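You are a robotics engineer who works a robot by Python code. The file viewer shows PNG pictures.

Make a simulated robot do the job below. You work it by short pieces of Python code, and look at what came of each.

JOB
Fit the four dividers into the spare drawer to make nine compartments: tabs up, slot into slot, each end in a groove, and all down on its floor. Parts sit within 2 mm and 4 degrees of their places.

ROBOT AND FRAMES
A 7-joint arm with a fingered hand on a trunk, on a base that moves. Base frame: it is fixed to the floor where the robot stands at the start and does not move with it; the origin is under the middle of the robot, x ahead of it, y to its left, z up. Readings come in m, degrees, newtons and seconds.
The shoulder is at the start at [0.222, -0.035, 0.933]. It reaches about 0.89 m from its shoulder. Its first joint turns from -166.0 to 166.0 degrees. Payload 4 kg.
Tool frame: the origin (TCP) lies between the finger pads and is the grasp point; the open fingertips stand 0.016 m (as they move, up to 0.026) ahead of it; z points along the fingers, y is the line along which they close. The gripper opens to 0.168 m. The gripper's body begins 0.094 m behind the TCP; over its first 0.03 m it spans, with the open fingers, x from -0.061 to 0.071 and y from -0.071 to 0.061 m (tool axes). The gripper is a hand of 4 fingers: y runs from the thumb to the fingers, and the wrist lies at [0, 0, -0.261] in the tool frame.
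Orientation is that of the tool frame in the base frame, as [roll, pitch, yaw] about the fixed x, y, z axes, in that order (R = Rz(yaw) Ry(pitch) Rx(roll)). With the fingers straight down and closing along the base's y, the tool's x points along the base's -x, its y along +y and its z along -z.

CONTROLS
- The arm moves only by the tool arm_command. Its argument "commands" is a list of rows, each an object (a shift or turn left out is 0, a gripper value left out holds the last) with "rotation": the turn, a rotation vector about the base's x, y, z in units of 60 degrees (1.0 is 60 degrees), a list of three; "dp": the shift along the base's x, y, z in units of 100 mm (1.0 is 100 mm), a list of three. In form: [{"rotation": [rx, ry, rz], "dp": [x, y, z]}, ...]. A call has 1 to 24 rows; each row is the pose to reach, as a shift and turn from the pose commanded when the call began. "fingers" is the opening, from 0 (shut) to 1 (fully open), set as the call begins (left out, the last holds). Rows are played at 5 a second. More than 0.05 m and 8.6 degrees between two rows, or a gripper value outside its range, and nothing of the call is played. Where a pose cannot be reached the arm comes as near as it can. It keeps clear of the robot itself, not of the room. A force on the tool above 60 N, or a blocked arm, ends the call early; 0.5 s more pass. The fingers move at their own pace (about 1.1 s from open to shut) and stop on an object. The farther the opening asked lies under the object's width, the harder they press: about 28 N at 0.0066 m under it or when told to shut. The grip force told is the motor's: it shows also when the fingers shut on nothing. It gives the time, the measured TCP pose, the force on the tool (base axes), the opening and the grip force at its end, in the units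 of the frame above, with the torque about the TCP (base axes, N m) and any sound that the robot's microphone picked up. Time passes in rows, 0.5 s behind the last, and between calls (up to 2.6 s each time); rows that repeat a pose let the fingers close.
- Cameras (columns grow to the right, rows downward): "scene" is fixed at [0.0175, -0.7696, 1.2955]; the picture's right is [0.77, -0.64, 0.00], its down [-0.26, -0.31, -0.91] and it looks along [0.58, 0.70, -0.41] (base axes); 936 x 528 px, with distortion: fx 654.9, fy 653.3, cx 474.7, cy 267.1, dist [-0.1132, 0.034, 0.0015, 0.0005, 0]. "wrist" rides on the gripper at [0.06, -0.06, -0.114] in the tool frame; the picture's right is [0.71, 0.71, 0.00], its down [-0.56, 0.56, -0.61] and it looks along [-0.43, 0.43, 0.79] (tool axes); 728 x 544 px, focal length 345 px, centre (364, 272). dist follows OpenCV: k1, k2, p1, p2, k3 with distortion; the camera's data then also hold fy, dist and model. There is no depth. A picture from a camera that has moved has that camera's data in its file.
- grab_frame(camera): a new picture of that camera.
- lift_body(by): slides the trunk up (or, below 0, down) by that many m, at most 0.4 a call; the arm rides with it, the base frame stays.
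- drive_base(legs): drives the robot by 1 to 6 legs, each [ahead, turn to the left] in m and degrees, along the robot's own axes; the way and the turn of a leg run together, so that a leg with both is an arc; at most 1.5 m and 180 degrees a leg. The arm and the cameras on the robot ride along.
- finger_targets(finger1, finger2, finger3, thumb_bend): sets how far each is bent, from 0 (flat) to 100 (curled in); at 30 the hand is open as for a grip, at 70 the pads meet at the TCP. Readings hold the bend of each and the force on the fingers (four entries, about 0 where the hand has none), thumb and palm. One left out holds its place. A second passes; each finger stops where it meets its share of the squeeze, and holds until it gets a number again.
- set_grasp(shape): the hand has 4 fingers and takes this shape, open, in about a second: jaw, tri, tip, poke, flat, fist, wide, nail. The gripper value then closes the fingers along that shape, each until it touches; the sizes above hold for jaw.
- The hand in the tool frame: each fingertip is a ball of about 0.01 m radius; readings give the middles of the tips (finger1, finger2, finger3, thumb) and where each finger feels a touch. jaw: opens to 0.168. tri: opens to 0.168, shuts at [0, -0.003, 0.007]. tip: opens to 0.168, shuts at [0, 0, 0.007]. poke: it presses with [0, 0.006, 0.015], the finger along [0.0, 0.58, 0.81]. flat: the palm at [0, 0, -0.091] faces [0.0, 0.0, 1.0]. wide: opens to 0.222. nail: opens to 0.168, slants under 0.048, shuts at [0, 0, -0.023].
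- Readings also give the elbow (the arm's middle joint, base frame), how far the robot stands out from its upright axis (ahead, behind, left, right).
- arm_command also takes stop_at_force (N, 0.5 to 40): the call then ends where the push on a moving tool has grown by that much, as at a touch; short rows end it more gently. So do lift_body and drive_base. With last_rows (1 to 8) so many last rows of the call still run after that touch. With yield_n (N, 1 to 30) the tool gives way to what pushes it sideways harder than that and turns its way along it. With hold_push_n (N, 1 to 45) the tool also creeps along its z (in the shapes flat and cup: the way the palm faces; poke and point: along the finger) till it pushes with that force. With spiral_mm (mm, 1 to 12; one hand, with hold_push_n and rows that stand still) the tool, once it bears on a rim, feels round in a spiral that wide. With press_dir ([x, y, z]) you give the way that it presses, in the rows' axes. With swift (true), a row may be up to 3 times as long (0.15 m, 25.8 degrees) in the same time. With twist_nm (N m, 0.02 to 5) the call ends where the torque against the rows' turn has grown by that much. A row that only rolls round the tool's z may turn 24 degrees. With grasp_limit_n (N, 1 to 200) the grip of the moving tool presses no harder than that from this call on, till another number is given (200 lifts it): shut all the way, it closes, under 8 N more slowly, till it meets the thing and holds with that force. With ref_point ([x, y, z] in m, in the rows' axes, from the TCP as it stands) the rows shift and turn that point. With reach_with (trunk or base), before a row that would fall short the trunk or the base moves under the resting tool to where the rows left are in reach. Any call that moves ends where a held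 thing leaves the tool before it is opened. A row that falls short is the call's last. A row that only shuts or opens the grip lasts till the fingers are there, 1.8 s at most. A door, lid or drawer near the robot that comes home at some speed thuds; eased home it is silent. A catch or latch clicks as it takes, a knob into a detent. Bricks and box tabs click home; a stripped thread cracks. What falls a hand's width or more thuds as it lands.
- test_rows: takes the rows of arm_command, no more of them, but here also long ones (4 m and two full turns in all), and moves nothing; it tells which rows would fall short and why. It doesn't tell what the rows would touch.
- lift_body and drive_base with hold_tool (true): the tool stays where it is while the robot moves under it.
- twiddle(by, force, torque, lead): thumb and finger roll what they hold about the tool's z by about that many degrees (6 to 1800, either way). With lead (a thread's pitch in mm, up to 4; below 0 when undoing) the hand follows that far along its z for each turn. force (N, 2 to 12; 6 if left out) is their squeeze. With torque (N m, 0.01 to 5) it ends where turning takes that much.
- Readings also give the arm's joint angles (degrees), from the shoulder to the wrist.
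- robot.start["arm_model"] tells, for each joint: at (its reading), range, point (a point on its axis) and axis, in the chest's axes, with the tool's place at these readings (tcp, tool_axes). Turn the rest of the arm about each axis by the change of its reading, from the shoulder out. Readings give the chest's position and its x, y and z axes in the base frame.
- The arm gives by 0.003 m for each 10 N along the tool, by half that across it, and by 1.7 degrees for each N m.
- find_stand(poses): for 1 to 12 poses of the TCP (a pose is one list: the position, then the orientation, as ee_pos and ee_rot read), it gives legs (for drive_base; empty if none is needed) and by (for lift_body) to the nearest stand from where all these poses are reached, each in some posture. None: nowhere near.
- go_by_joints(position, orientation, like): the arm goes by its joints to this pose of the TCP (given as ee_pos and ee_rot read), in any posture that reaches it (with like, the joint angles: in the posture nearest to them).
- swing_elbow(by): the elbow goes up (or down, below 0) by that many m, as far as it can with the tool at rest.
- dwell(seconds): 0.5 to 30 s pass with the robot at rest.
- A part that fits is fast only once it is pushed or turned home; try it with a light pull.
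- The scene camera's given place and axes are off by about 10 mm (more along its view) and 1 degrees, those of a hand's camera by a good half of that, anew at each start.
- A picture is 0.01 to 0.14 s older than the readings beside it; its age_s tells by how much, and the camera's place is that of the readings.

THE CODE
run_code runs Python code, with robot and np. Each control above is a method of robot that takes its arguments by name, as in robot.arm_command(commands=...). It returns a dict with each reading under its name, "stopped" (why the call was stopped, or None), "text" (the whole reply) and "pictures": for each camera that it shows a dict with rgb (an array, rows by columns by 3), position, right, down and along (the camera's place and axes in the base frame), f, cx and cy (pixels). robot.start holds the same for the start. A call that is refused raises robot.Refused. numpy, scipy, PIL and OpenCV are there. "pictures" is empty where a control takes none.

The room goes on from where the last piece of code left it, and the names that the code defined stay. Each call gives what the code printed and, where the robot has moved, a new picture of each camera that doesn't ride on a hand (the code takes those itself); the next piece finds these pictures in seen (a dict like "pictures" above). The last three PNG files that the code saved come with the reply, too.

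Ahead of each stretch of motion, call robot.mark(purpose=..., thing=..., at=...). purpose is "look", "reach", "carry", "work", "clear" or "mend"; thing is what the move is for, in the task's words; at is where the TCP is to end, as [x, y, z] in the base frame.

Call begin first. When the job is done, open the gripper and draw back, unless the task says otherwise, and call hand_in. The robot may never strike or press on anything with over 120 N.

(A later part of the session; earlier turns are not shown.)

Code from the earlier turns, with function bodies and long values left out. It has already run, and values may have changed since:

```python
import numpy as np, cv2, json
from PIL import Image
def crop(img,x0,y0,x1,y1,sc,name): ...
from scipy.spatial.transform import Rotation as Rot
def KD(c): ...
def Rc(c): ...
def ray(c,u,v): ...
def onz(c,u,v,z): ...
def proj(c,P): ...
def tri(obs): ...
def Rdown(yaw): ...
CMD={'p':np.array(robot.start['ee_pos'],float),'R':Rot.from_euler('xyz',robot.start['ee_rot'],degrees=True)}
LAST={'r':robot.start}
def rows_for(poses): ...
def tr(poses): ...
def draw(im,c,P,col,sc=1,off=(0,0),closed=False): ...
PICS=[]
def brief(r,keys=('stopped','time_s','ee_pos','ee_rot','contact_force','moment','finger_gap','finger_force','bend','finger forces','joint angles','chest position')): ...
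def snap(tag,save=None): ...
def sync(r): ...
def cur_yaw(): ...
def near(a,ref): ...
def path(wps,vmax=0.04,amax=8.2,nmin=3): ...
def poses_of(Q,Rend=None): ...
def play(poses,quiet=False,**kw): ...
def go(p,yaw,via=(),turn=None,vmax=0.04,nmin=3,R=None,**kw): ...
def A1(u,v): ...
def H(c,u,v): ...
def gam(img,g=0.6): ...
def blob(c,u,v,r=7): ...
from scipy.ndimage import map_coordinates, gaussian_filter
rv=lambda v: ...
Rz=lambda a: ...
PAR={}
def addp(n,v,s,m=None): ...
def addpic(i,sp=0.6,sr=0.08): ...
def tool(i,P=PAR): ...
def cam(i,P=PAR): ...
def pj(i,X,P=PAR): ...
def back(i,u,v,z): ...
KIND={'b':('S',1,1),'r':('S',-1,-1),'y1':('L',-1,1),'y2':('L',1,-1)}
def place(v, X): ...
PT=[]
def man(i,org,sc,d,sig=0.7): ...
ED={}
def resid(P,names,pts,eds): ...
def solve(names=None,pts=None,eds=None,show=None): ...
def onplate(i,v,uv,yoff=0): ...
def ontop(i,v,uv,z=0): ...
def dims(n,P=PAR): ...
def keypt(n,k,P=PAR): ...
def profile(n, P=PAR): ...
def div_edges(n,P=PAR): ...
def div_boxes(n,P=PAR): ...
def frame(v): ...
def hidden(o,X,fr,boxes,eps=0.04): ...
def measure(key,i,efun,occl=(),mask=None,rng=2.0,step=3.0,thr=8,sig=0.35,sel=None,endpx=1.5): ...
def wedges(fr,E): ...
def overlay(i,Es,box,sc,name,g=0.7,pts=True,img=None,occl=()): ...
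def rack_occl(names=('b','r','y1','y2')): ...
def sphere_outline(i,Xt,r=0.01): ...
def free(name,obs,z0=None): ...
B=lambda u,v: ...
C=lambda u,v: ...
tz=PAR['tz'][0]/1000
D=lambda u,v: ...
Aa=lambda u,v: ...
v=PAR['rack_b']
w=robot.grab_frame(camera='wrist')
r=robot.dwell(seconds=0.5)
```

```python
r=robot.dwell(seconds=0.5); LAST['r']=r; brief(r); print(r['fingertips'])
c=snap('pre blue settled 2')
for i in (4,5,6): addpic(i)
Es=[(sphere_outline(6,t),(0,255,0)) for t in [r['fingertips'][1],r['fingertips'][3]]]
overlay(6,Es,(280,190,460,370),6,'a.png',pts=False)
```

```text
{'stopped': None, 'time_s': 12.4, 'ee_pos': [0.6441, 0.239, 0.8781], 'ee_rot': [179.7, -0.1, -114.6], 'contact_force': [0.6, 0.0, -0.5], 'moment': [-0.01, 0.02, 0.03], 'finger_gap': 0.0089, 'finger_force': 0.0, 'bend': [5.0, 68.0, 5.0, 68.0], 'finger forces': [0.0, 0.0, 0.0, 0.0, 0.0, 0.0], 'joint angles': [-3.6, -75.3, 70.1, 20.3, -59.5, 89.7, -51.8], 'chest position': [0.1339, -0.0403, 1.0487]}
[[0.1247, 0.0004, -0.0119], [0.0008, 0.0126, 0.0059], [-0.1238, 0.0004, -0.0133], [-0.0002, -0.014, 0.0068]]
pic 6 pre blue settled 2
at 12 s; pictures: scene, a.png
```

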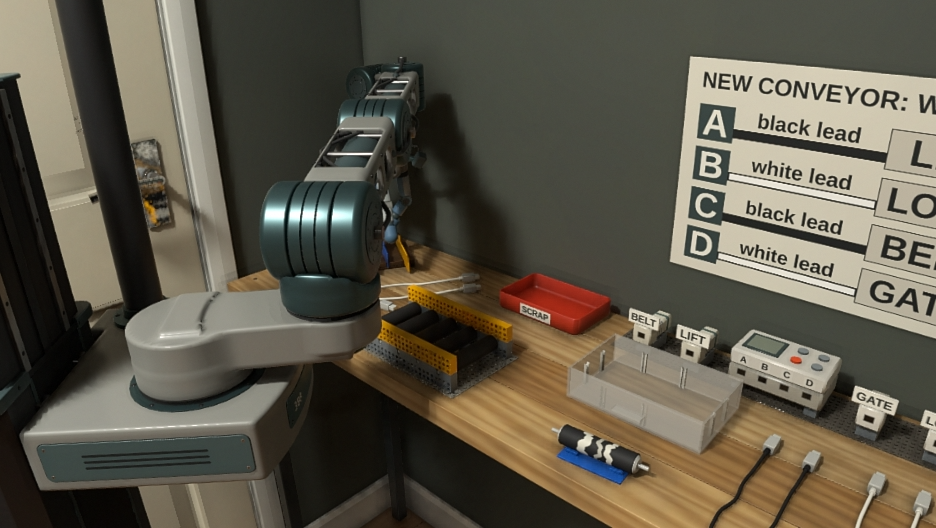

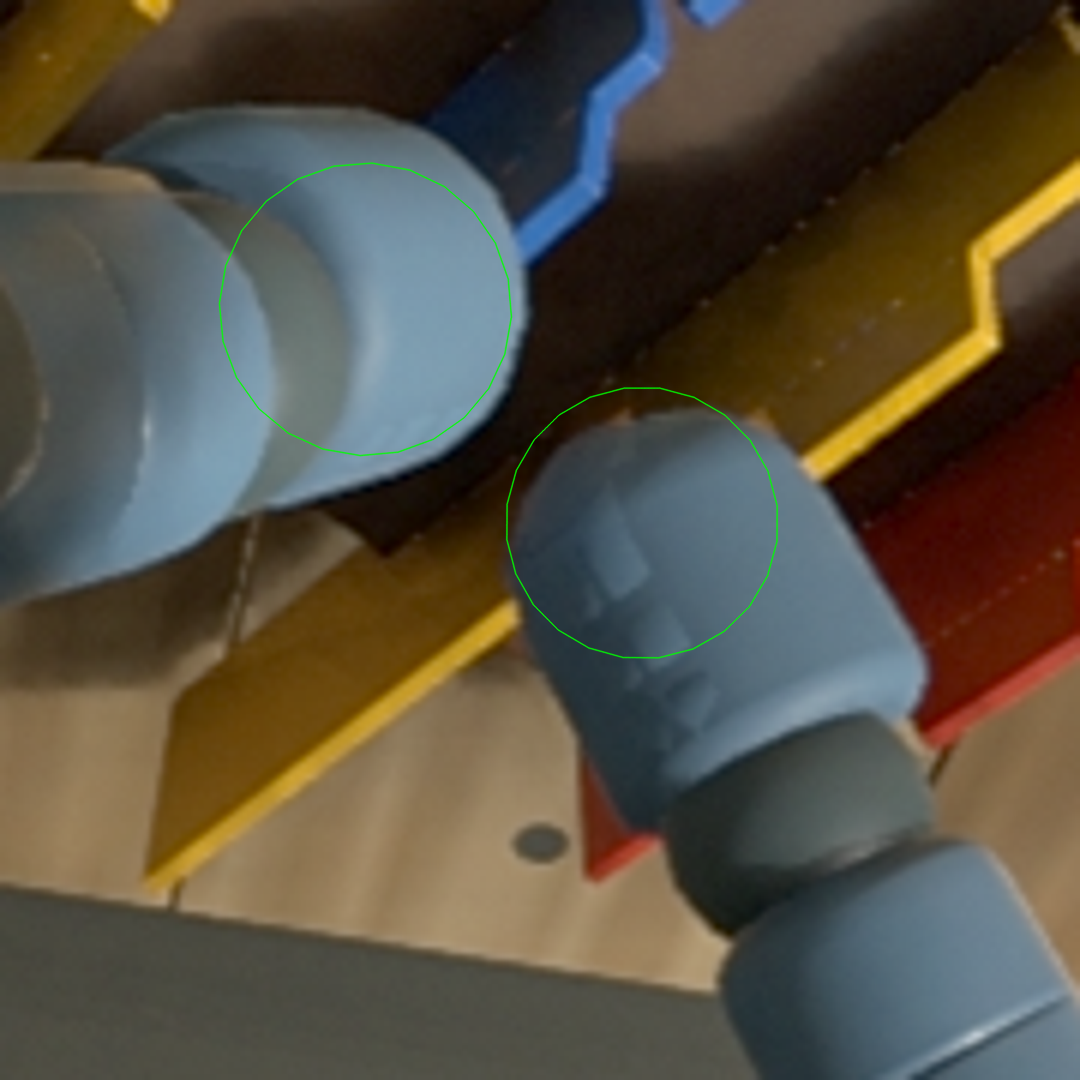

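```python
def polymask(*polys):
    m=np.zeros((544,728),np.uint8)
    for q in polys: cv2.fillPoly(m,[np.array(q,np.int32)],1)
    return m>0
m4=polymask([(0,544),(110,165),(300,168),(338,195),(325,245),(232,275),(235,544)],[(398,290),(450,283),(530,450),(530,544),(440,544),(400,330)],[(728,0),(685,0),(615,180),(540,420),(728,544)])
MCL=polymask([(0,544),(190,200),(350,205),(382,235),(378,252),(415,250),(510,410),(520,544),(410,544),(385,350),(352,295),(275,310),(235,544)],[(728,0),(680,0),(605,180),(535,420),(728,544)])
for k,uv in [(3,(252,311.5)),(2,(370,331)),(1,(476.5,347.5))]:
    b=blob(PICS[4],*uv); PT.append((4,(lambda P,n=f's{k}': np.r_[P[n],P['tz']]/1000),np.array(b)+.5,0.25))
for it in range(3):
    oc=rack_occl()
    for n in KIND:
        measure(('rack',n,4),4,lambda P,n=n: wedges(frame(P['rack_'+n]),div_edges(n,P)),oc,mask=m4,rng=3 if it==0 else 1.5,sig=0.3)
    solve(names=['T4'] if it<1 else None,show=[] if it<2 else ['mount','T4','dd','sl','rack_b','rack_r','rack_y1','rack_y2','tz'])
def intool(i,v):
    p,R=tool(i); fp,fR=frame(v); return R.T@(fp-p)*1000, Rot.from_matrix(R.T@fR).as_euler('xyz',degrees=True)
print(intool(4,PAR['rack_b'])); print(tool(4)[0],CMD['p'],Rot.from_matrix(tool(4)[1]).as_euler('xyz',degrees=True))
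Es=[(wedges(frame(PAR['rack_'+n]),div_edges(n)),(0,255,0)) for n in KIND]
overlay(4,Es,(280,110,570,345),5,'a.png',occl=rack_occl())
```

```text
chi2/n 0.55 n 2575 it 5
chi2/n 0.43 n 2702 it 9
chi2/n 0.44 n 2708 it 4
mount [-0.44 -0.45 -0.09  0.22  0.6   0.34] +- [0.77 0.85 4.42 0.1  0.07 0.15]
rack_b [643.74 240.17 836.94  -0.08  -0.17  65.34] +- [0.68 0.68 4.45 0.13 0.12 0.16]
rack_r [582.11 268.58 836.53   0.43   0.12  65.27] +- [0.58 0.6  4.45 0.17 0.12 0.16]
rack_y1 [612.89 254.19 836.78  -0.04   0.01  65.32] +- [0.62 0.64 4.45 0.12 0.1  0.15]
rack_y2 [674.54 226.   836.9   -0.04  -0.07  65.41] +- [0.74 0.74 4.45 0.1  0.12 0.15]
tz [801.2] +- [4.46]
dd [108.4  178.05  29.58  21.12  11.07   2.64   3.5 ] +- [0.29 0.48 0.14 0.1  0.06 0.01 0.07]
sl [-19.88  19.93   0.07 -20.    20.    -0.49 -41.24  16.03 -12.98] +- [0.09 0.1  0.11 3.   3.   0.1  0.17 0.07 0.09]
T4 [ 0.61  0.3  -0.02  0.01  0.05  0.07] +- [0.41 0.41 0.37 0.06 0.06 0.04]
(array([-0.7726,  0.8138, 41.0348]), array([ 179.5486,    0.2766, -179.7872]))
[0.6444 0.2391 0.878 ] [0.6441 0.24   0.878 ] [ 179.6278   -0.1091 -114.4454]
at 12 s; pictures: a.png
```

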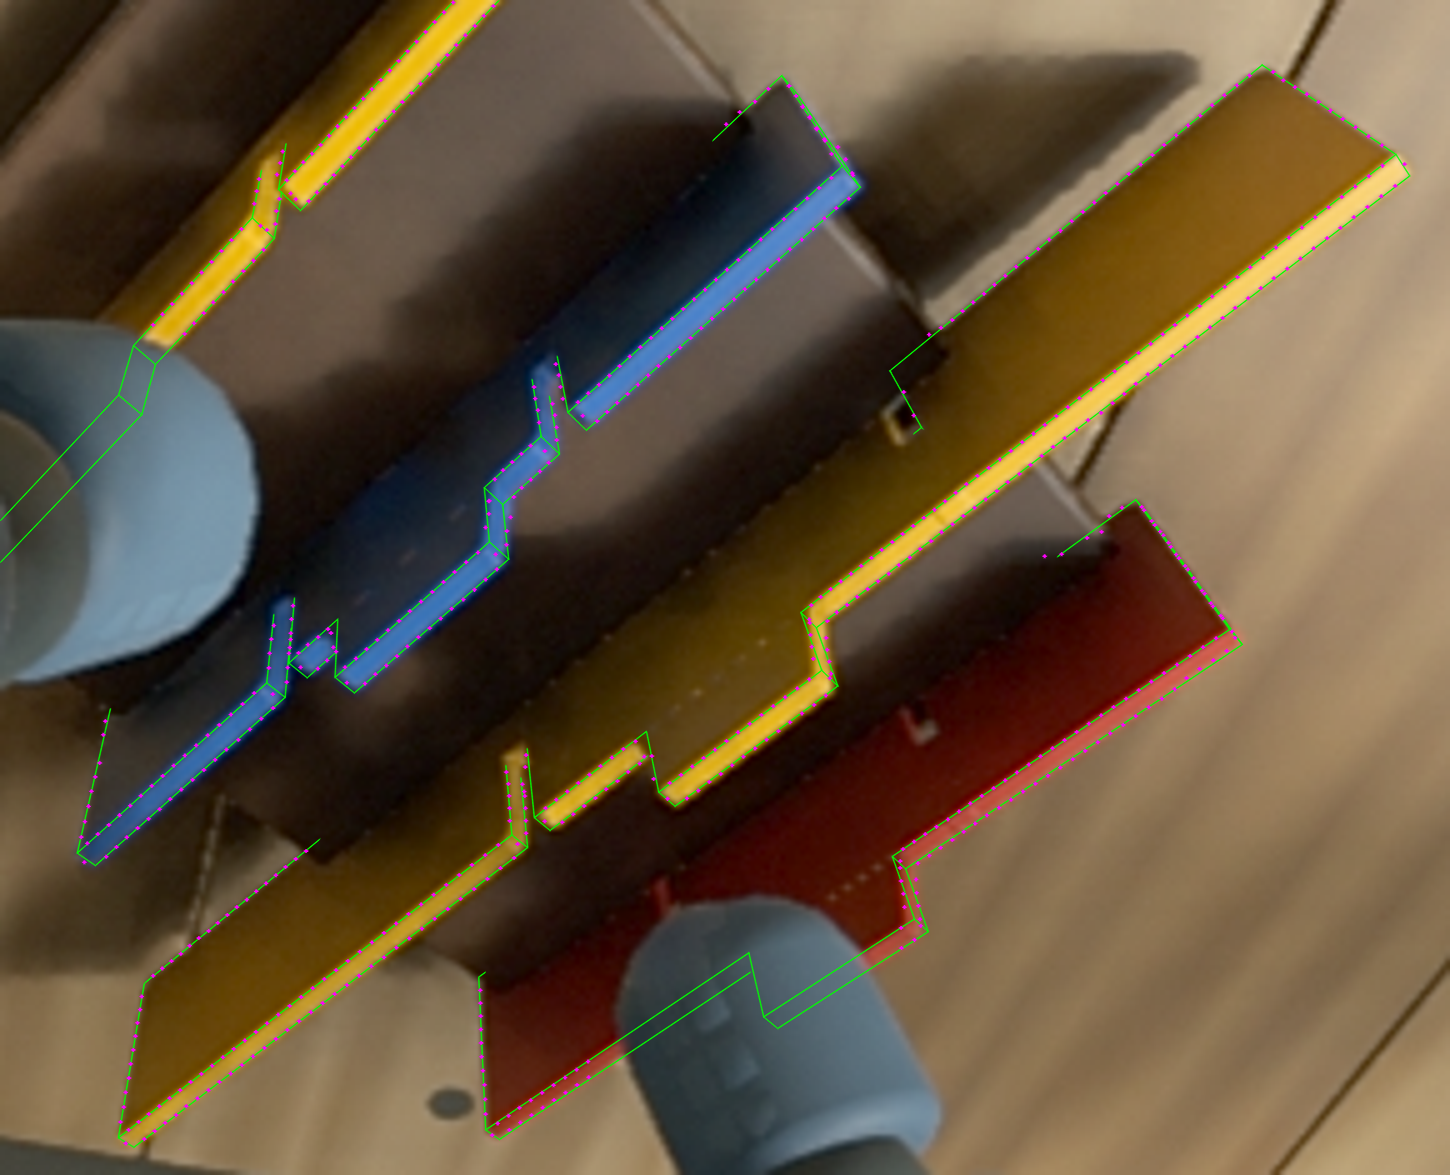

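```python
v=PAR['rack_b']; d=v[:2]/1000-tool(4)[0][:2]
tgt=np.r_[CMD['p'][:2]+d,0.848]; print(tgt)
r=go(tgt,245.3,via=[(np.r_[tgt[:2],0.868],1)],vmax=0.008,stop_at_force=4)
if not r['stopped']:
    r=robot.finger_targets(finger1=33,finger2=71,finger3=33,thumb_bend=71); LAST['r']=r; print(r['text'])
c=snap('blue pinched','a.png')
```

```text
[0.6434 0.2411 0.848 ]
{'stopped': None, 'time_s': 14.1, 'ee_pos': [0.6434, 0.2413, 0.8491], 'ee_rot': [179.6, -0.2, -114.3], 'contact_force': [0.6, -0.3, 0.1], 'moment': [-0.01, -0.04, -0.03], 'finger_gap': 0.0088, 'finger_force': 0.1, 'bend': [5.0, 68.0, 5.0, 68.0], 'finger forces': [0.0, 0.0, 0.0, 0.0, 0.0, 0.0], 'joint angles': [-2.5, -76.6, 76.5, 14.0, -59.9, 89.7, -51.2], 'chest position': [0.1339, -0.0403, 1.0487]}
EXTRA ["joints allow a turn about the tool's z of: [350.0, -140.0]"]
time_s: 15.3
ee_pos: [0.6436, 0.2412, 0.8493]
ee_rot: [179.7, 0.0, -114.4]
contact_force: [0.9, -0.1, 0.9]
mean force: [-0.03, -0.05, 0.01]
moment: [0.02, -0.04, -0.02]
finger_gap: 0.0866
finger_force: 7.1
shape: fingers
bend: [24.0, 70.0, 25.0, 71.0]
finger forces: [0.0, 6.8, 0.0, 0.0, 7.1, 0.0]
fingertips: [[0.1019, -0.0005, 0.0033], [-0.0001, 0.0082, 0.007], [-0.1015, 0.0006, 0.0037], [0.0003, -0.0079, 0.0066]]
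touch: [-, [-0.0003, 0.002, 0.0052], -, [-0.0002, -0.0006, 0.0054]]
joint angles: [-2.5, -76.7, 76.5, 13.9, -59.9, 89.7, -51.1]
elbow: [0.5092, 0.0188, 1.0776]
trunk travel left (down, up): [-0.534, 0.056]
robot x, y, heading: [0.1333, -0.0403, -34.8]
stands out: [0.366, 0.263, 0.635, 0.267]
chest position: [0.1339, -0.0403, 1.0487]
chest axes: [[0.822, -0.5695, 0.0], [0.5695, 0.822, -0.0002], [0.0002, 0.0002, 1.0]]
pic 7 blue pinched
at 15 s; pictures: scene, a.png
```

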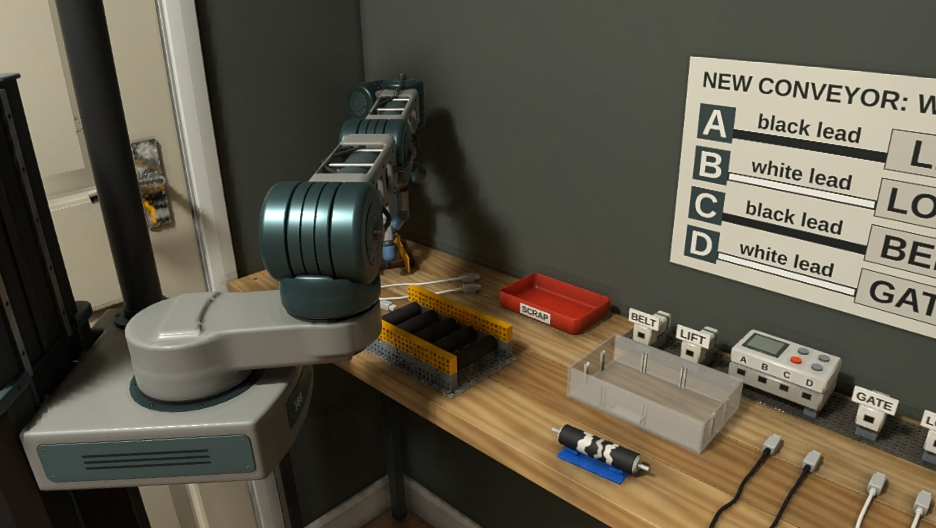

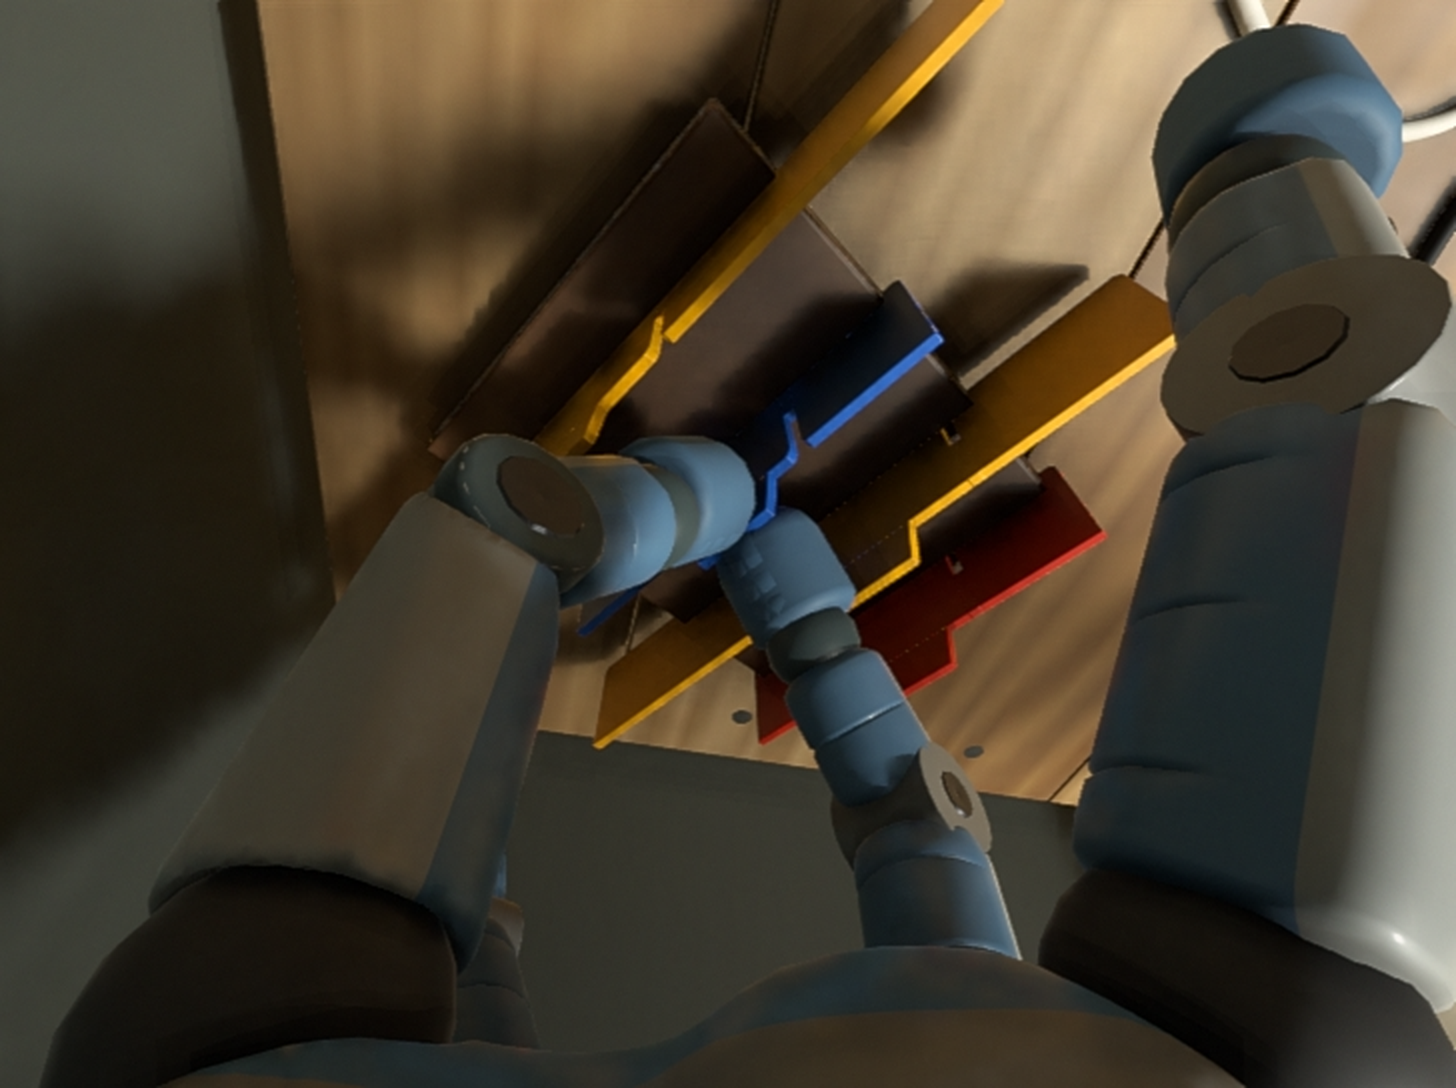

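```python
def plan(p,yaw,via=(),turn=None,vmax=0.04,nmin=3):
    y0=cur_yaw(); d=near(yaw,y0)-y0 if turn is None else near(yaw-y0,turn)
    return poses_of(path([(v[0],v[1]*d) for v in via]+[(p,d)],vmax=vmax,nmin=nmin),Rdown(yaw))
p0=CMD['p'].copy()
ps=plan((0.61,-0.33,0.965),184,via=[(np.r_[p0[:2],0.91],0),((0.625,0.17,0.96),0.12),((0.59,-0.08,0.975),0.6)],vmax=0.045)
print(len(ps)); print(tr(ps))
print(tr(ps[1::2]+[((0.632,-0.352,0.90),Rdown(188)),((0.632,-0.352,0.845),Rdown(188))]))
```

```text
17
every row is in reach
fingertips at the last pose, as now bent (base frame): [[0.509, -0.337, 0.963], [0.609, -0.321, 0.96], [0.71, -0.323, 0.963], [0.61, -0.338, 0.96]]
every row is in reach
fingertips at the last pose, as now bent (base frame): [[0.531, -0.366, 0.843], [0.63, -0.343, 0.84], [0.732, -0.338, 0.843], [0.633, -0.36, 0.84]]
at 15 s; pictures: scene
```

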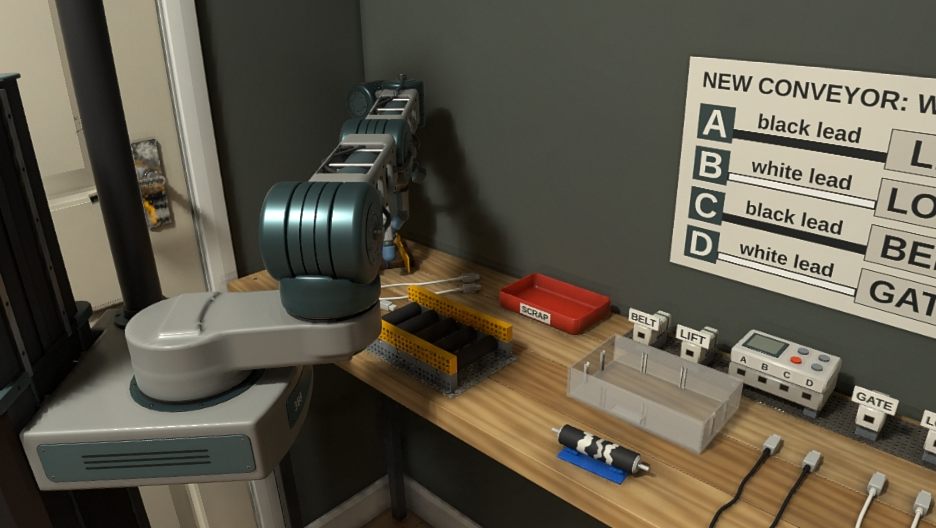

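```python
robot.mark(purpose='carry',thing='blue short divider',at=[0.632,-0.352,0.846])
r=go(np.r_[p0[:2],0.905],245.3,vmax=0.016)
print(r['fingertips'],r.get('touch'))
c=snap('blue lifted','a.png')
```

```text
{'stopped': None, 'time_s': 16.8, 'ee_pos': [0.6426, 0.2407, 0.9048], 'ee_rot': [179.7, 0.0, -114.3], 'contact_force': [-0.8, -0.1, -0.4], 'moment': [0.04, -0.01, -0.02], 'finger_gap': 0.0855, 'finger_force': 7.1, 'bend': [25.0, 71.0, 25.0, 71.0], 'finger forces': [0.0, 7.0, 0.0, 0.0, 7.0, 0.0], 'joint angles': [-6.0, -72.9, 64.0, 26.4, -58.8, 89.7, -52.6], 'chest position': [0.1339, -0.0404, 1.0487]}
EXTRA ['touch: [-, [-0.0001, 0.0021, 0.0066], -, [-0.0006, -0.0013, 0.0063]]', "joints allow a turn about the tool's z of: [350.0, -140.0]"]
[[0.1001, 0.0005, 0.0042], [-0.0001, 0.0082, 0.007], [-0.1002, 0.0006, 0.0036], [0.0003, -0.0079, 0.0066]] [None, [-0.0001, 0.0021, 0.0066], None, [-0.0006, -0.0013, 0.0063]]
pic 8 blue lifted
at 17 s; pictures: scene, a.png
```

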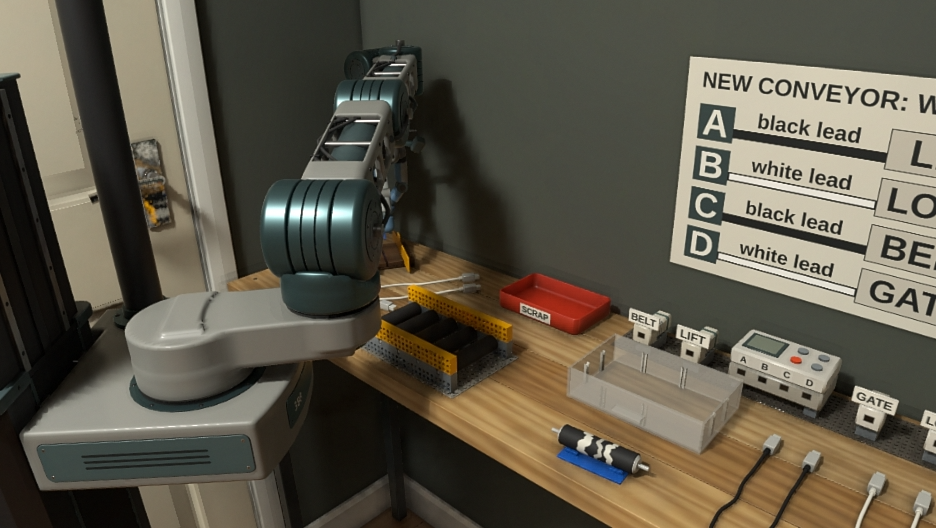

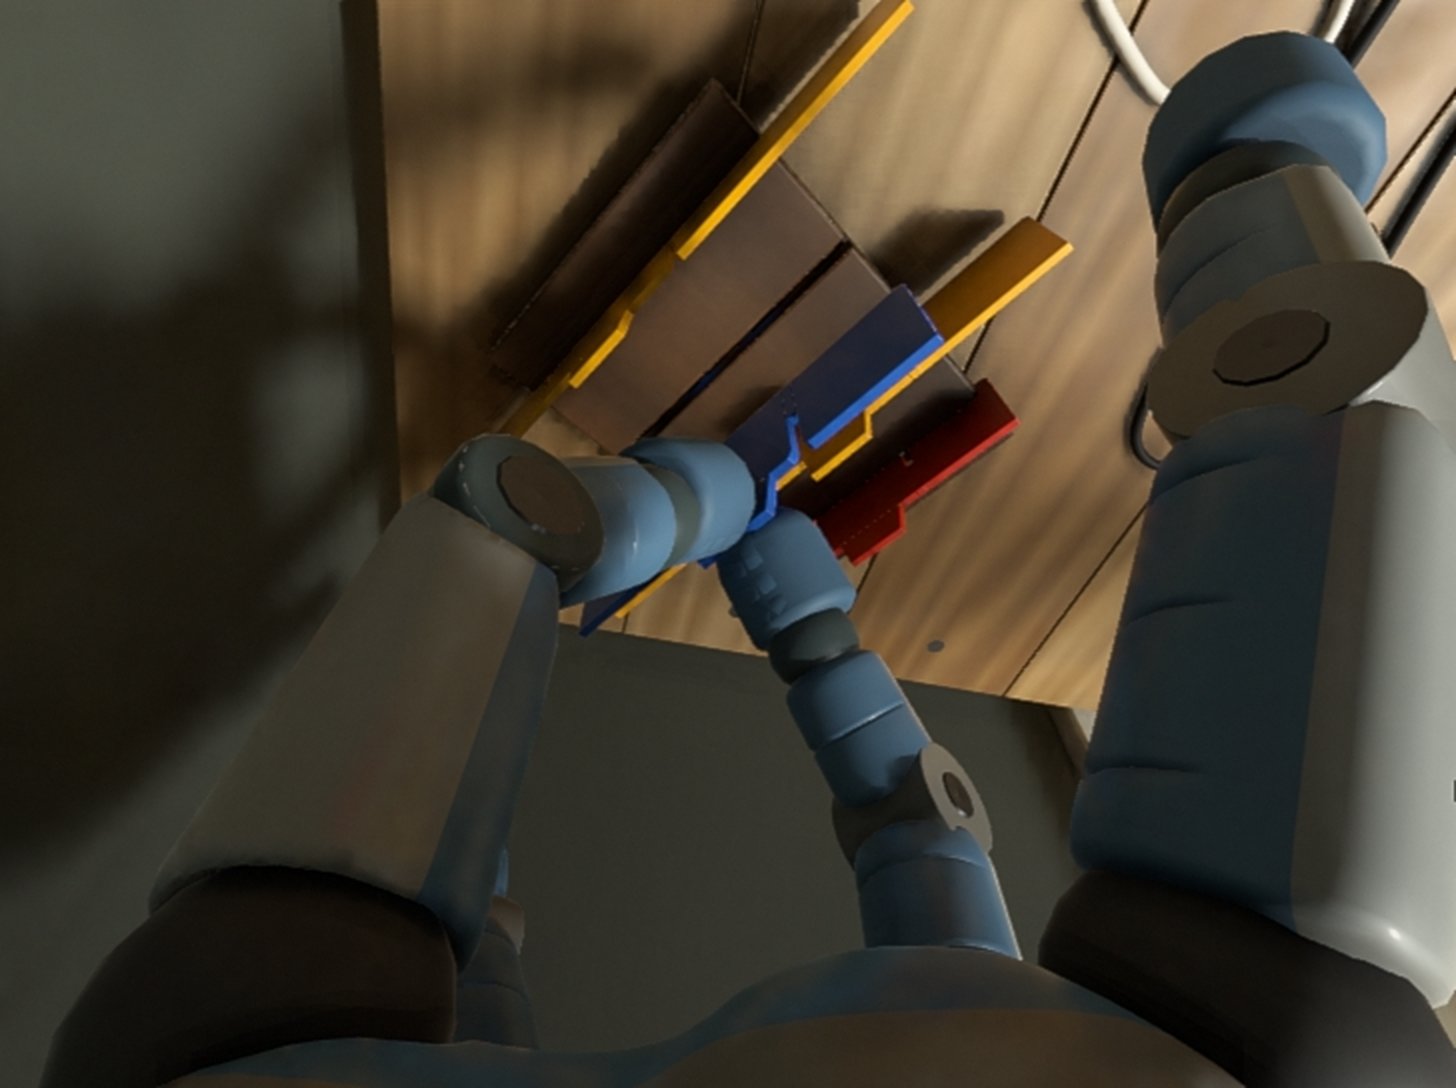

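```python
r=go((0.61,-0.33,0.965),184,via=[((0.625,0.17,0.955),0.12),((0.59,-0.08,0.975),0.6)],vmax=0.045)
c=snap('V1 blue','a.png')
```

```text
{'stopped': None, 'time_s': 20.6, 'ee_pos': [0.6082, -0.3316, 0.9648], 'ee_rot': [180.0, 0.0, -175.9], 'contact_force': [-0.1, -0.1, 1.2], 'moment': [-0.01, 0.0, 0.0], 'finger_gap': 0.0855, 'finger_force': 6.7, 'bend': [25.0, 71.0, 26.0, 71.0], 'finger forces': [0.0, 6.8, 0.0, 0.1, 6.8, 0.0], 'joint angles': [67.5, -82.4, 49.1, 41.0, -65.1, 90.0, -48.8], 'chest position': [0.1345, -0.0412, 1.0458]}
EXTRA ['touch: [-, [-0.0006, 0.0021, 0.0061], -, [0.0002, -0.0011, 0.0057]]', "joints allow a turn about the tool's z of: [350.0, -140.0]"]
pic 9 V1 blue
at 21 s; pictures: scene, a.png
```

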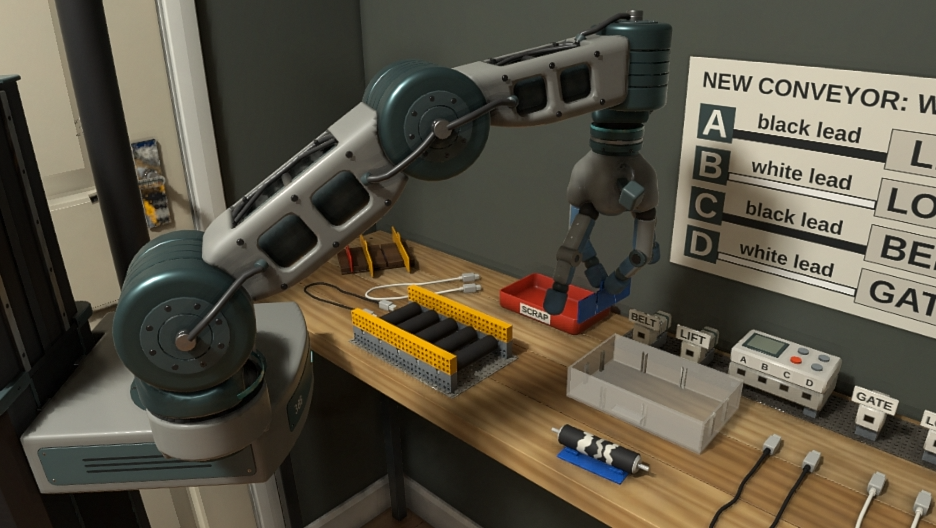

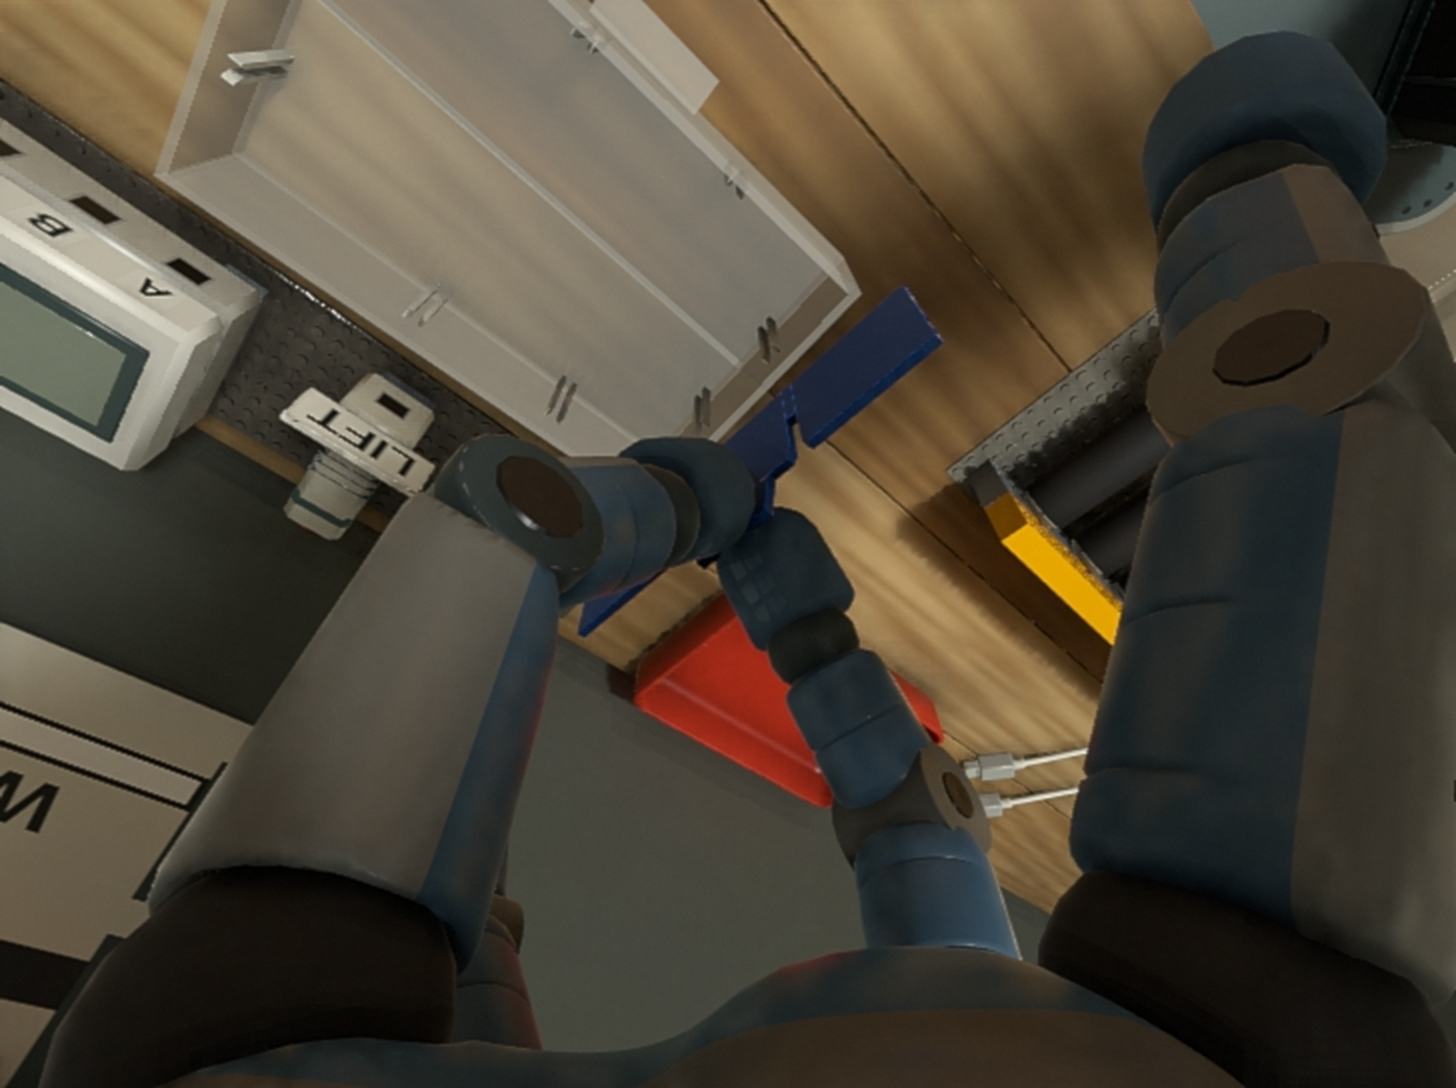

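```python
def snapavg(tag,n=4,save=None,dw=True):
    if dw:
        r=robot.dwell(seconds=0.5); LAST['r']=r; brief(r,('ee_pos','ee_rot','mean force','bend','finger forces'))
    c=snap(tag); fr=[c['rgb'].astype(float)]+[robot.grab_frame(camera='wrist')['pictures']['wrist']['rgb'].astype(float) for k in range(n-1)]
    c['rgb']=np.round(np.mean(fr,0)).astype(np.uint8); i=len(PICS)-1; addpic(i); c['g']=gaussian_filter(np.mean(fr,0),(0.5,0.5,0))
    c['S']=np.mean([robot.grab_frame(camera='scene')['pictures']['scene']['rgb'].astype(float) for k in range(n)],0)
    if save: Image.fromarray(c['rgb']).resize((1456,1088),Image.LANCZOS).save(save)
    return i
i=snapavg('V1 settled',dw=False); c=PICS[i]
print(c['position']-PICS[9]['position'])
def enh(img,lo=40,hi=200): return np.clip((img.astype(float)-lo)/(hi-lo)*255,0,255).astype(np.uint8)
crop(enh(c['rgb']),250,110,440,245,7,'a.png')
crop(enh(c['rgb']),70,0,250,180,7,'b.png')
crop(enh(c['rgb']),260,0,400,120,9,'c.png')
```

```text
pic 10 V1 settled
[0. 0. 0.]
at 21 s; pictures: a.png, b.png, c.png
```

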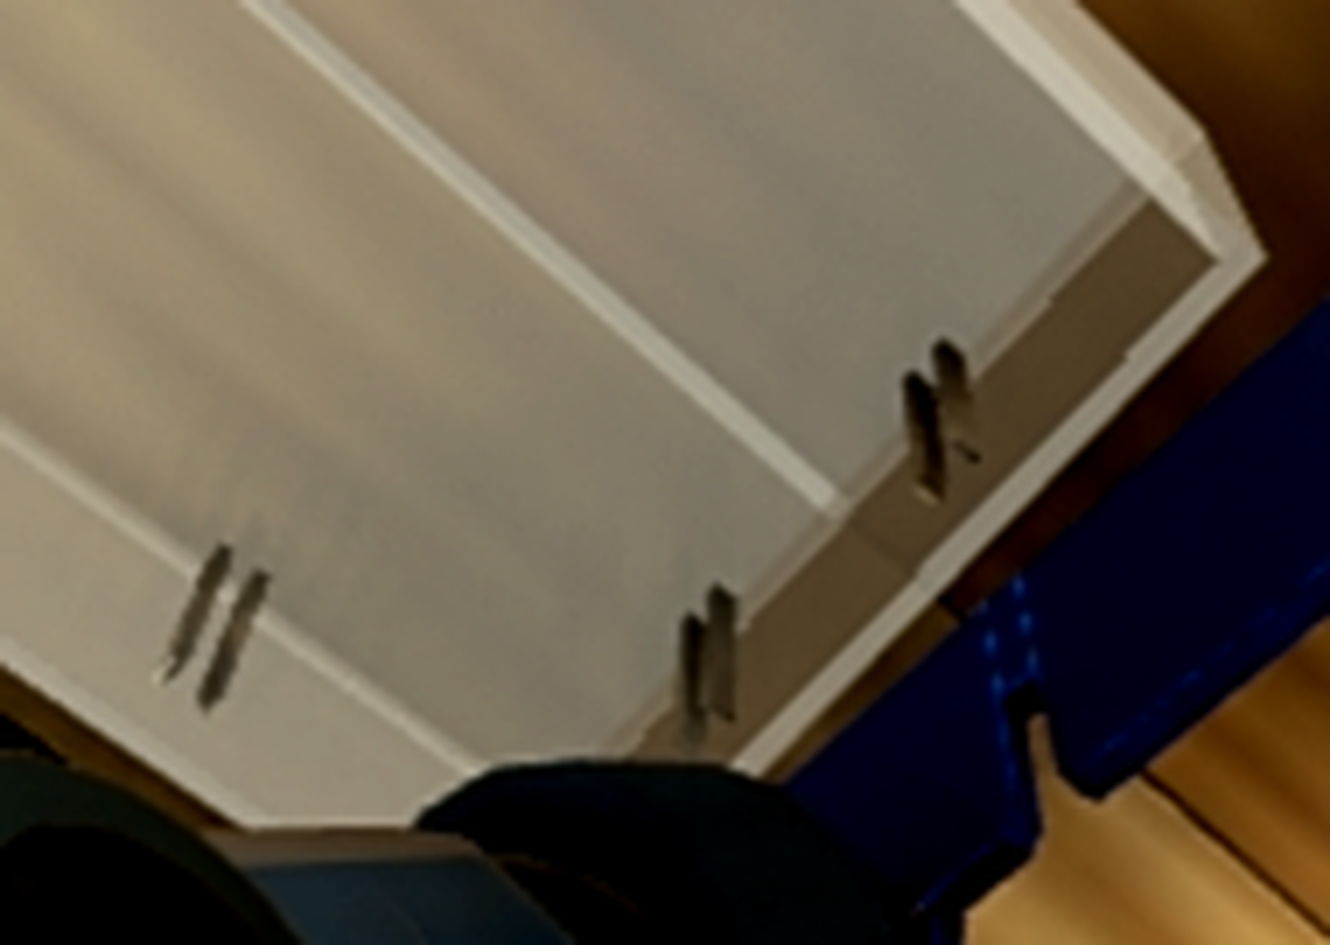

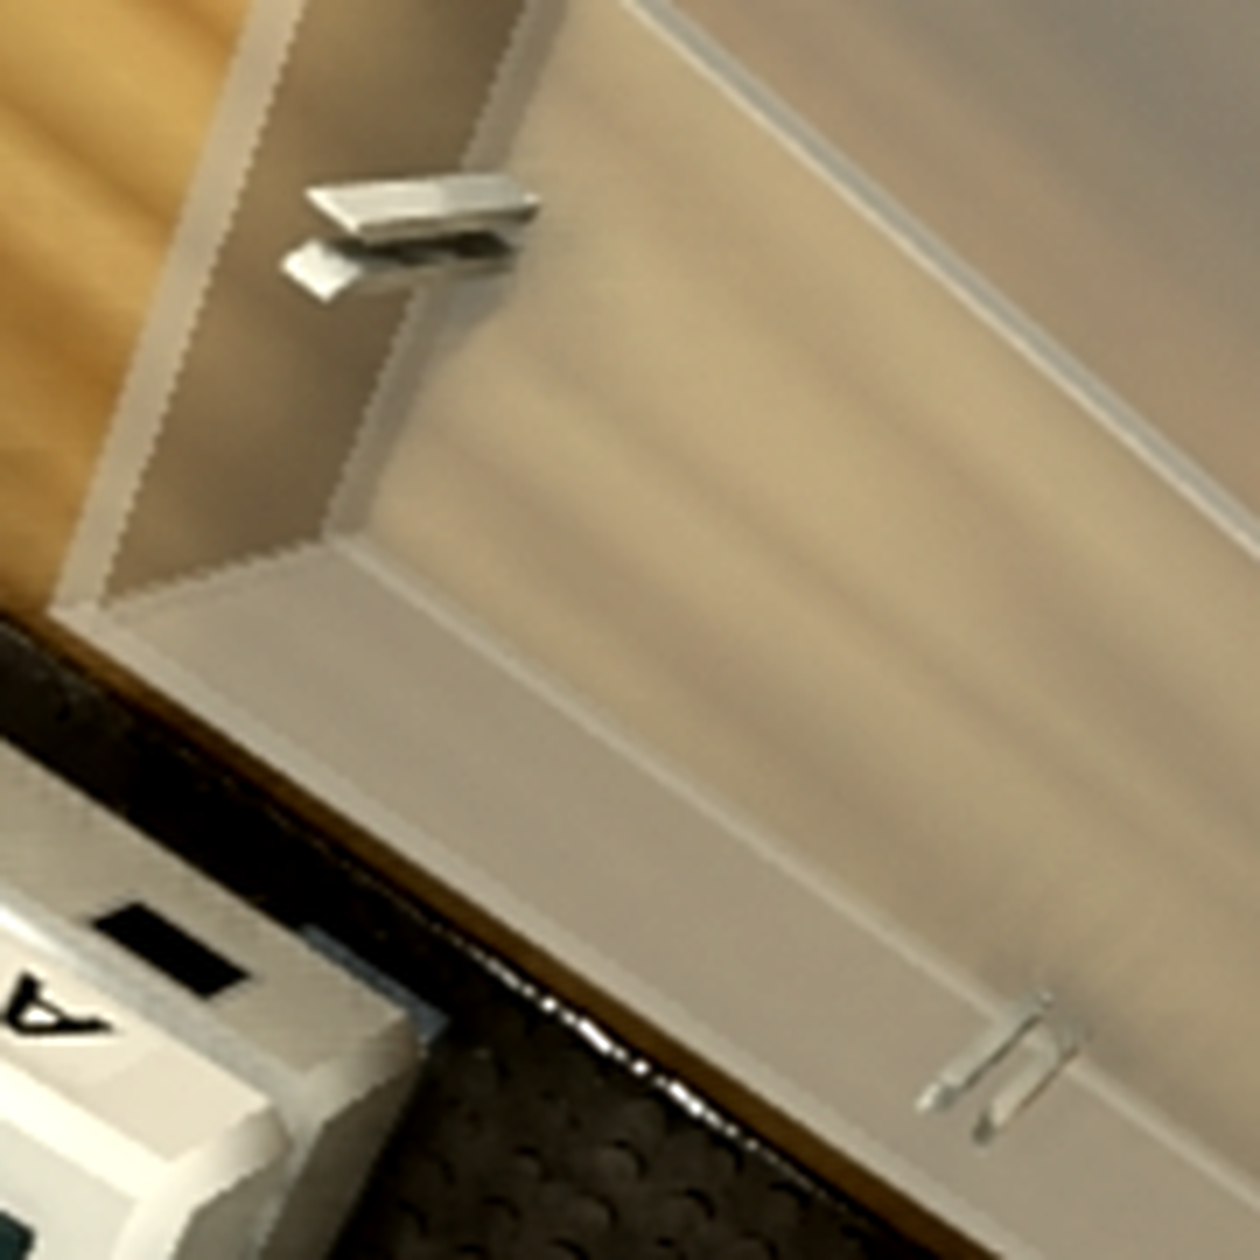

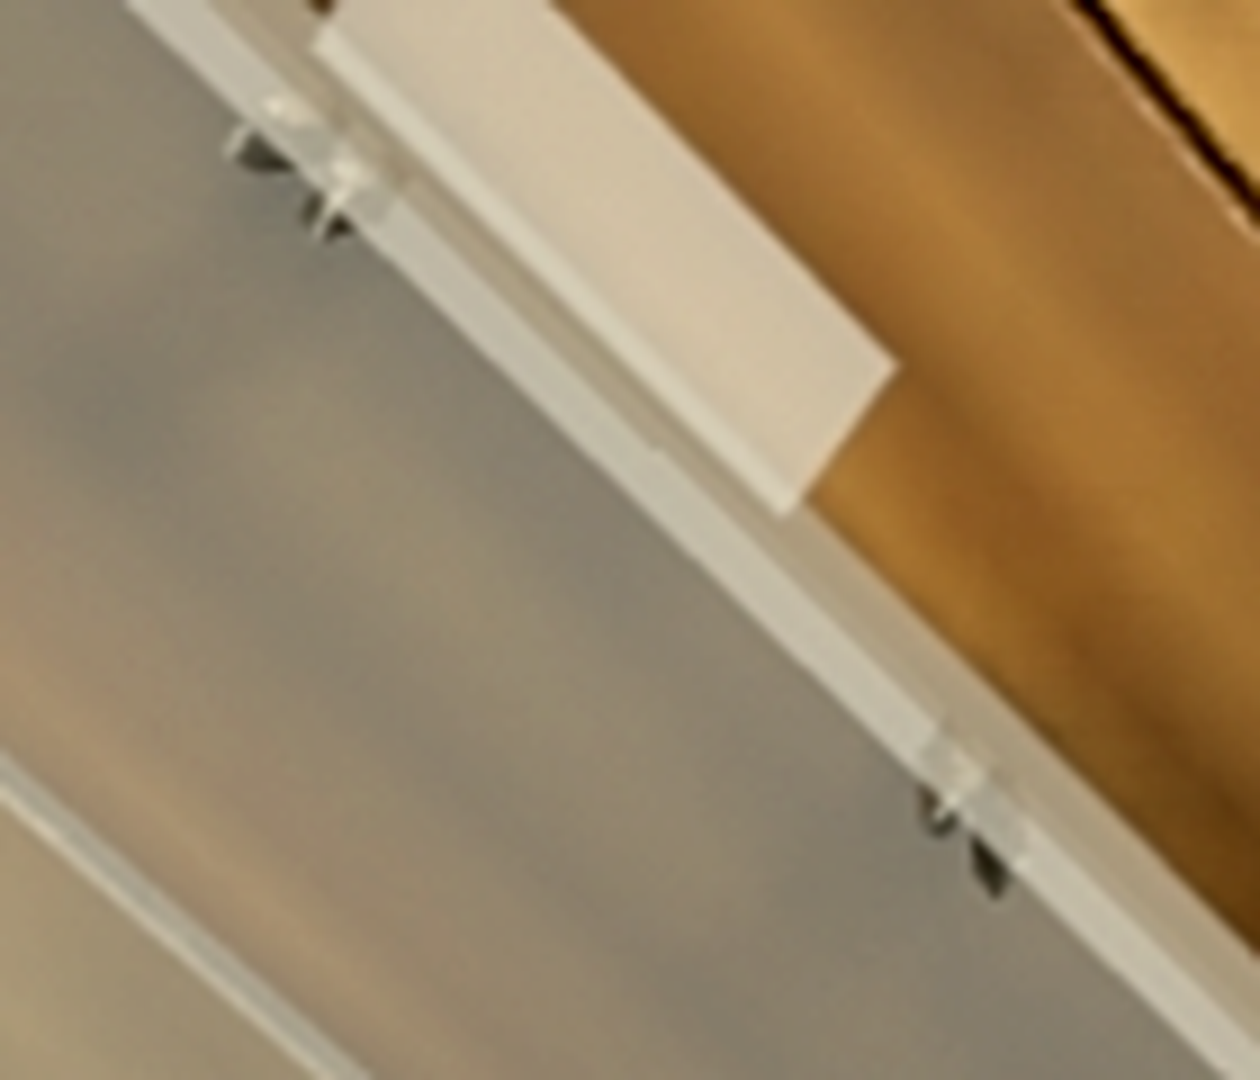

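```python
addp('dr',[637.5,-393.5,8.1],[20,20,5]); addp('drd',[112,181,2.5,43],[10,10,2,5])  # inner W, inner L, wall, height
def drframe(P=PAR,key='dr'):
    v=P[key]; return np.r_[v[:2],P['tz']]/1000,Rz(v[2])
def drpt(P,sx,sy,outer,top,key='dr'):
    W,L,w,H=P['drd']; p,R=drframe(P,key); return p+R@np.array([sx*(W/2+w*outer),sy*(L/2+w*outer),H*top])/1000
def ring(a,b,z):
    V=np.array([(-a,-b,z),(a,-b,z),(a,b,z),(-a,b,z)]); return np.stack([V,np.roll(V,-1,0)],1)  # right, back, left, front
def dr_edges(P=PAR):
    W,L,w,H=P['drd']; ot=ring(W/2+w,L/2+w,H); it=ring(W/2,L/2,H); ob=ring(W/2+w,L/2+w,0)
    return np.concatenate([ot,it,ob,np.stack([ot[:,0],ob[:,0]],1)])
def dpt(i,uv,*a,sig=0.7): PT.append((i,(lambda P,a=a: drpt(P,*a)),np.array(uv,float),sig))
Pa=lambda u,v:(250+u/7,110+v/7); Pb=lambda u,v:(70+u/7,v/7); Pc=lambda u,v:(260+u/9,v/9)
dpt(10,Pa(1267,257),-1,1,1,1); dpt(10,Pa(1218,258),-1,1,0,1); dpt(10,Pa(1203,130),-1,1,1,0); dpt(10,Pb(47,610),1,-1,1,1); dpt(10,Pb(104,607),1,-1,0,1)
for uv,a in [(D(86,430),(-1,1,1,0)),(D(752,721),(-1,-1,1,0)),(D(942,488),(1,-1,1,0)),(D(91,289),(-1,1,1,1)),(D(767,566),(-1,-1,1,1)),(D(967,352),(1,-1,1,1)),(D(328,117),(1,1,1,1))]: dpt('S',uv,*a,sig=0.9)
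dpt(1,(179/4,437/4),-1,1,1,0); dpt(1,(59/4,484/4),-1,1,1,1,sig=1.2)
# held divider: pose in the tool frame, flipped so that it reads like a world pose
FL=np.diag([-1.,1,-1])
def hframe(i,key,P=PAR):
    p,R=tool(i,P); fp,fR=frame(P[key]); return p+R@FL@fp, R@FL@fR
addp('hb',[0,0,-12.3,0,0,0],[3,3,3,2,2,2])
for k in (7,8): addpic(k)
MH=polymask([(0,544),(195,235),(235,210),(300,222),(355,212),(383,235),(382,252),(410,252),(500,400),(520,544),(410,544),(385,350),(354,290),(280,308),(235,544)],[(728,0),(570,0),(565,180),(530,420),(728,544)])
print(solve(names=['dr','drd','scene','T10'],eds=[],show=['dr','drd','scene','T10']))
MH0=MH
for it in range(3):
    sel=np.ones(16,bool); sel[[8,9,10,12,13,14]]=False
    oc=[(hframe(10,'hb'),div_boxes('b'))]
    measure(('dr',10),10,lambda P: wedges(drframe(P),dr_edges(P)),oc,mask=MH,rng=1.5,thr=3,sig=0.35,sel=sel)
    measure(('hb',10),10,lambda P: wedges(hframe(10,'hb',P),div_edges('b',P)),oc,mask=MH,rng=2.5 if it==0 else 1.5,sig=0.3,step=2)
    measure(('hb',8),8,lambda P: wedges(hframe(8,'hb',P),div_edges('b',P)),[(hframe(8,'hb'),div_boxes('b'))],mask=MH,rng=2.5 if it==0 else 1.5,sig=0.3,step=2)
    solve(names=['dr','drd','hb','T10','scene'],eds=[ED[k] for k in [('dr',10),('hb',10),('hb',8)]],show=[] if it<2 else None)
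Es=[(wedges(drframe(),dr_edges()),(0,255,0)),(wedges(hframe(10,'hb'),div_edges('b')),(255,255,0))]
overlay(10,Es,(250,100,490,330),6,'a.png',g=0.9)
overlay(10,Es,(60,0,400,240),4,'b.png',g=0.9)
overlay('S',Es,(550,270,770,470),6,'c.png',g=1,img=np.round(PICS[10]['S']).astype(np.uint8))
```

```text
chi2/n 0.45 n 275 it 5
dr [ 634.64 -395.31    7.53] +- [0.53 0.47 0.24]
drd [108.89 178.62   3.39  45.4 ] +- [1.03 0.81 0.29 0.65]
scene [-8.   -6.62  6.05  0.61  0.31 -1.26] +- [1.96 1.   1.93 0.07 0.13 0.07]
T10 [-0.59  0.61 -0.23  0.03  0.03  0.02] +- [0.45 0.46 0.56 0.08 0.08 0.08]
None
chi2/n 1.03 n 1084 it 6
chi2/n 0.62 n 1099 it 4
chi2/n 0.59 n 1094 it 5
dr [ 635.08 -395.29    7.6 ] +- [0.5  0.45 0.08]
drd [109.56 179.61   3.08  44.85] +- [0.31 0.47 0.02 0.43]
hb [ -0.49  -1.19 -11.25   3.88  -0.76  -0.58] +- [0.04 0.09 0.18 0.05 0.1  0.05]
T10 [-0.63  0.62 -0.25  0.07  0.03  0.03] +- [0.43 0.45 0.55 0.06 0.05 0.08]
scene [-8.3  -6.9   6.43  0.61  0.32 -1.27] +- [1.93 0.97 1.91 0.07 0.13 0.07]
at 21 s; pictures: a.png, b.png, c.png
```

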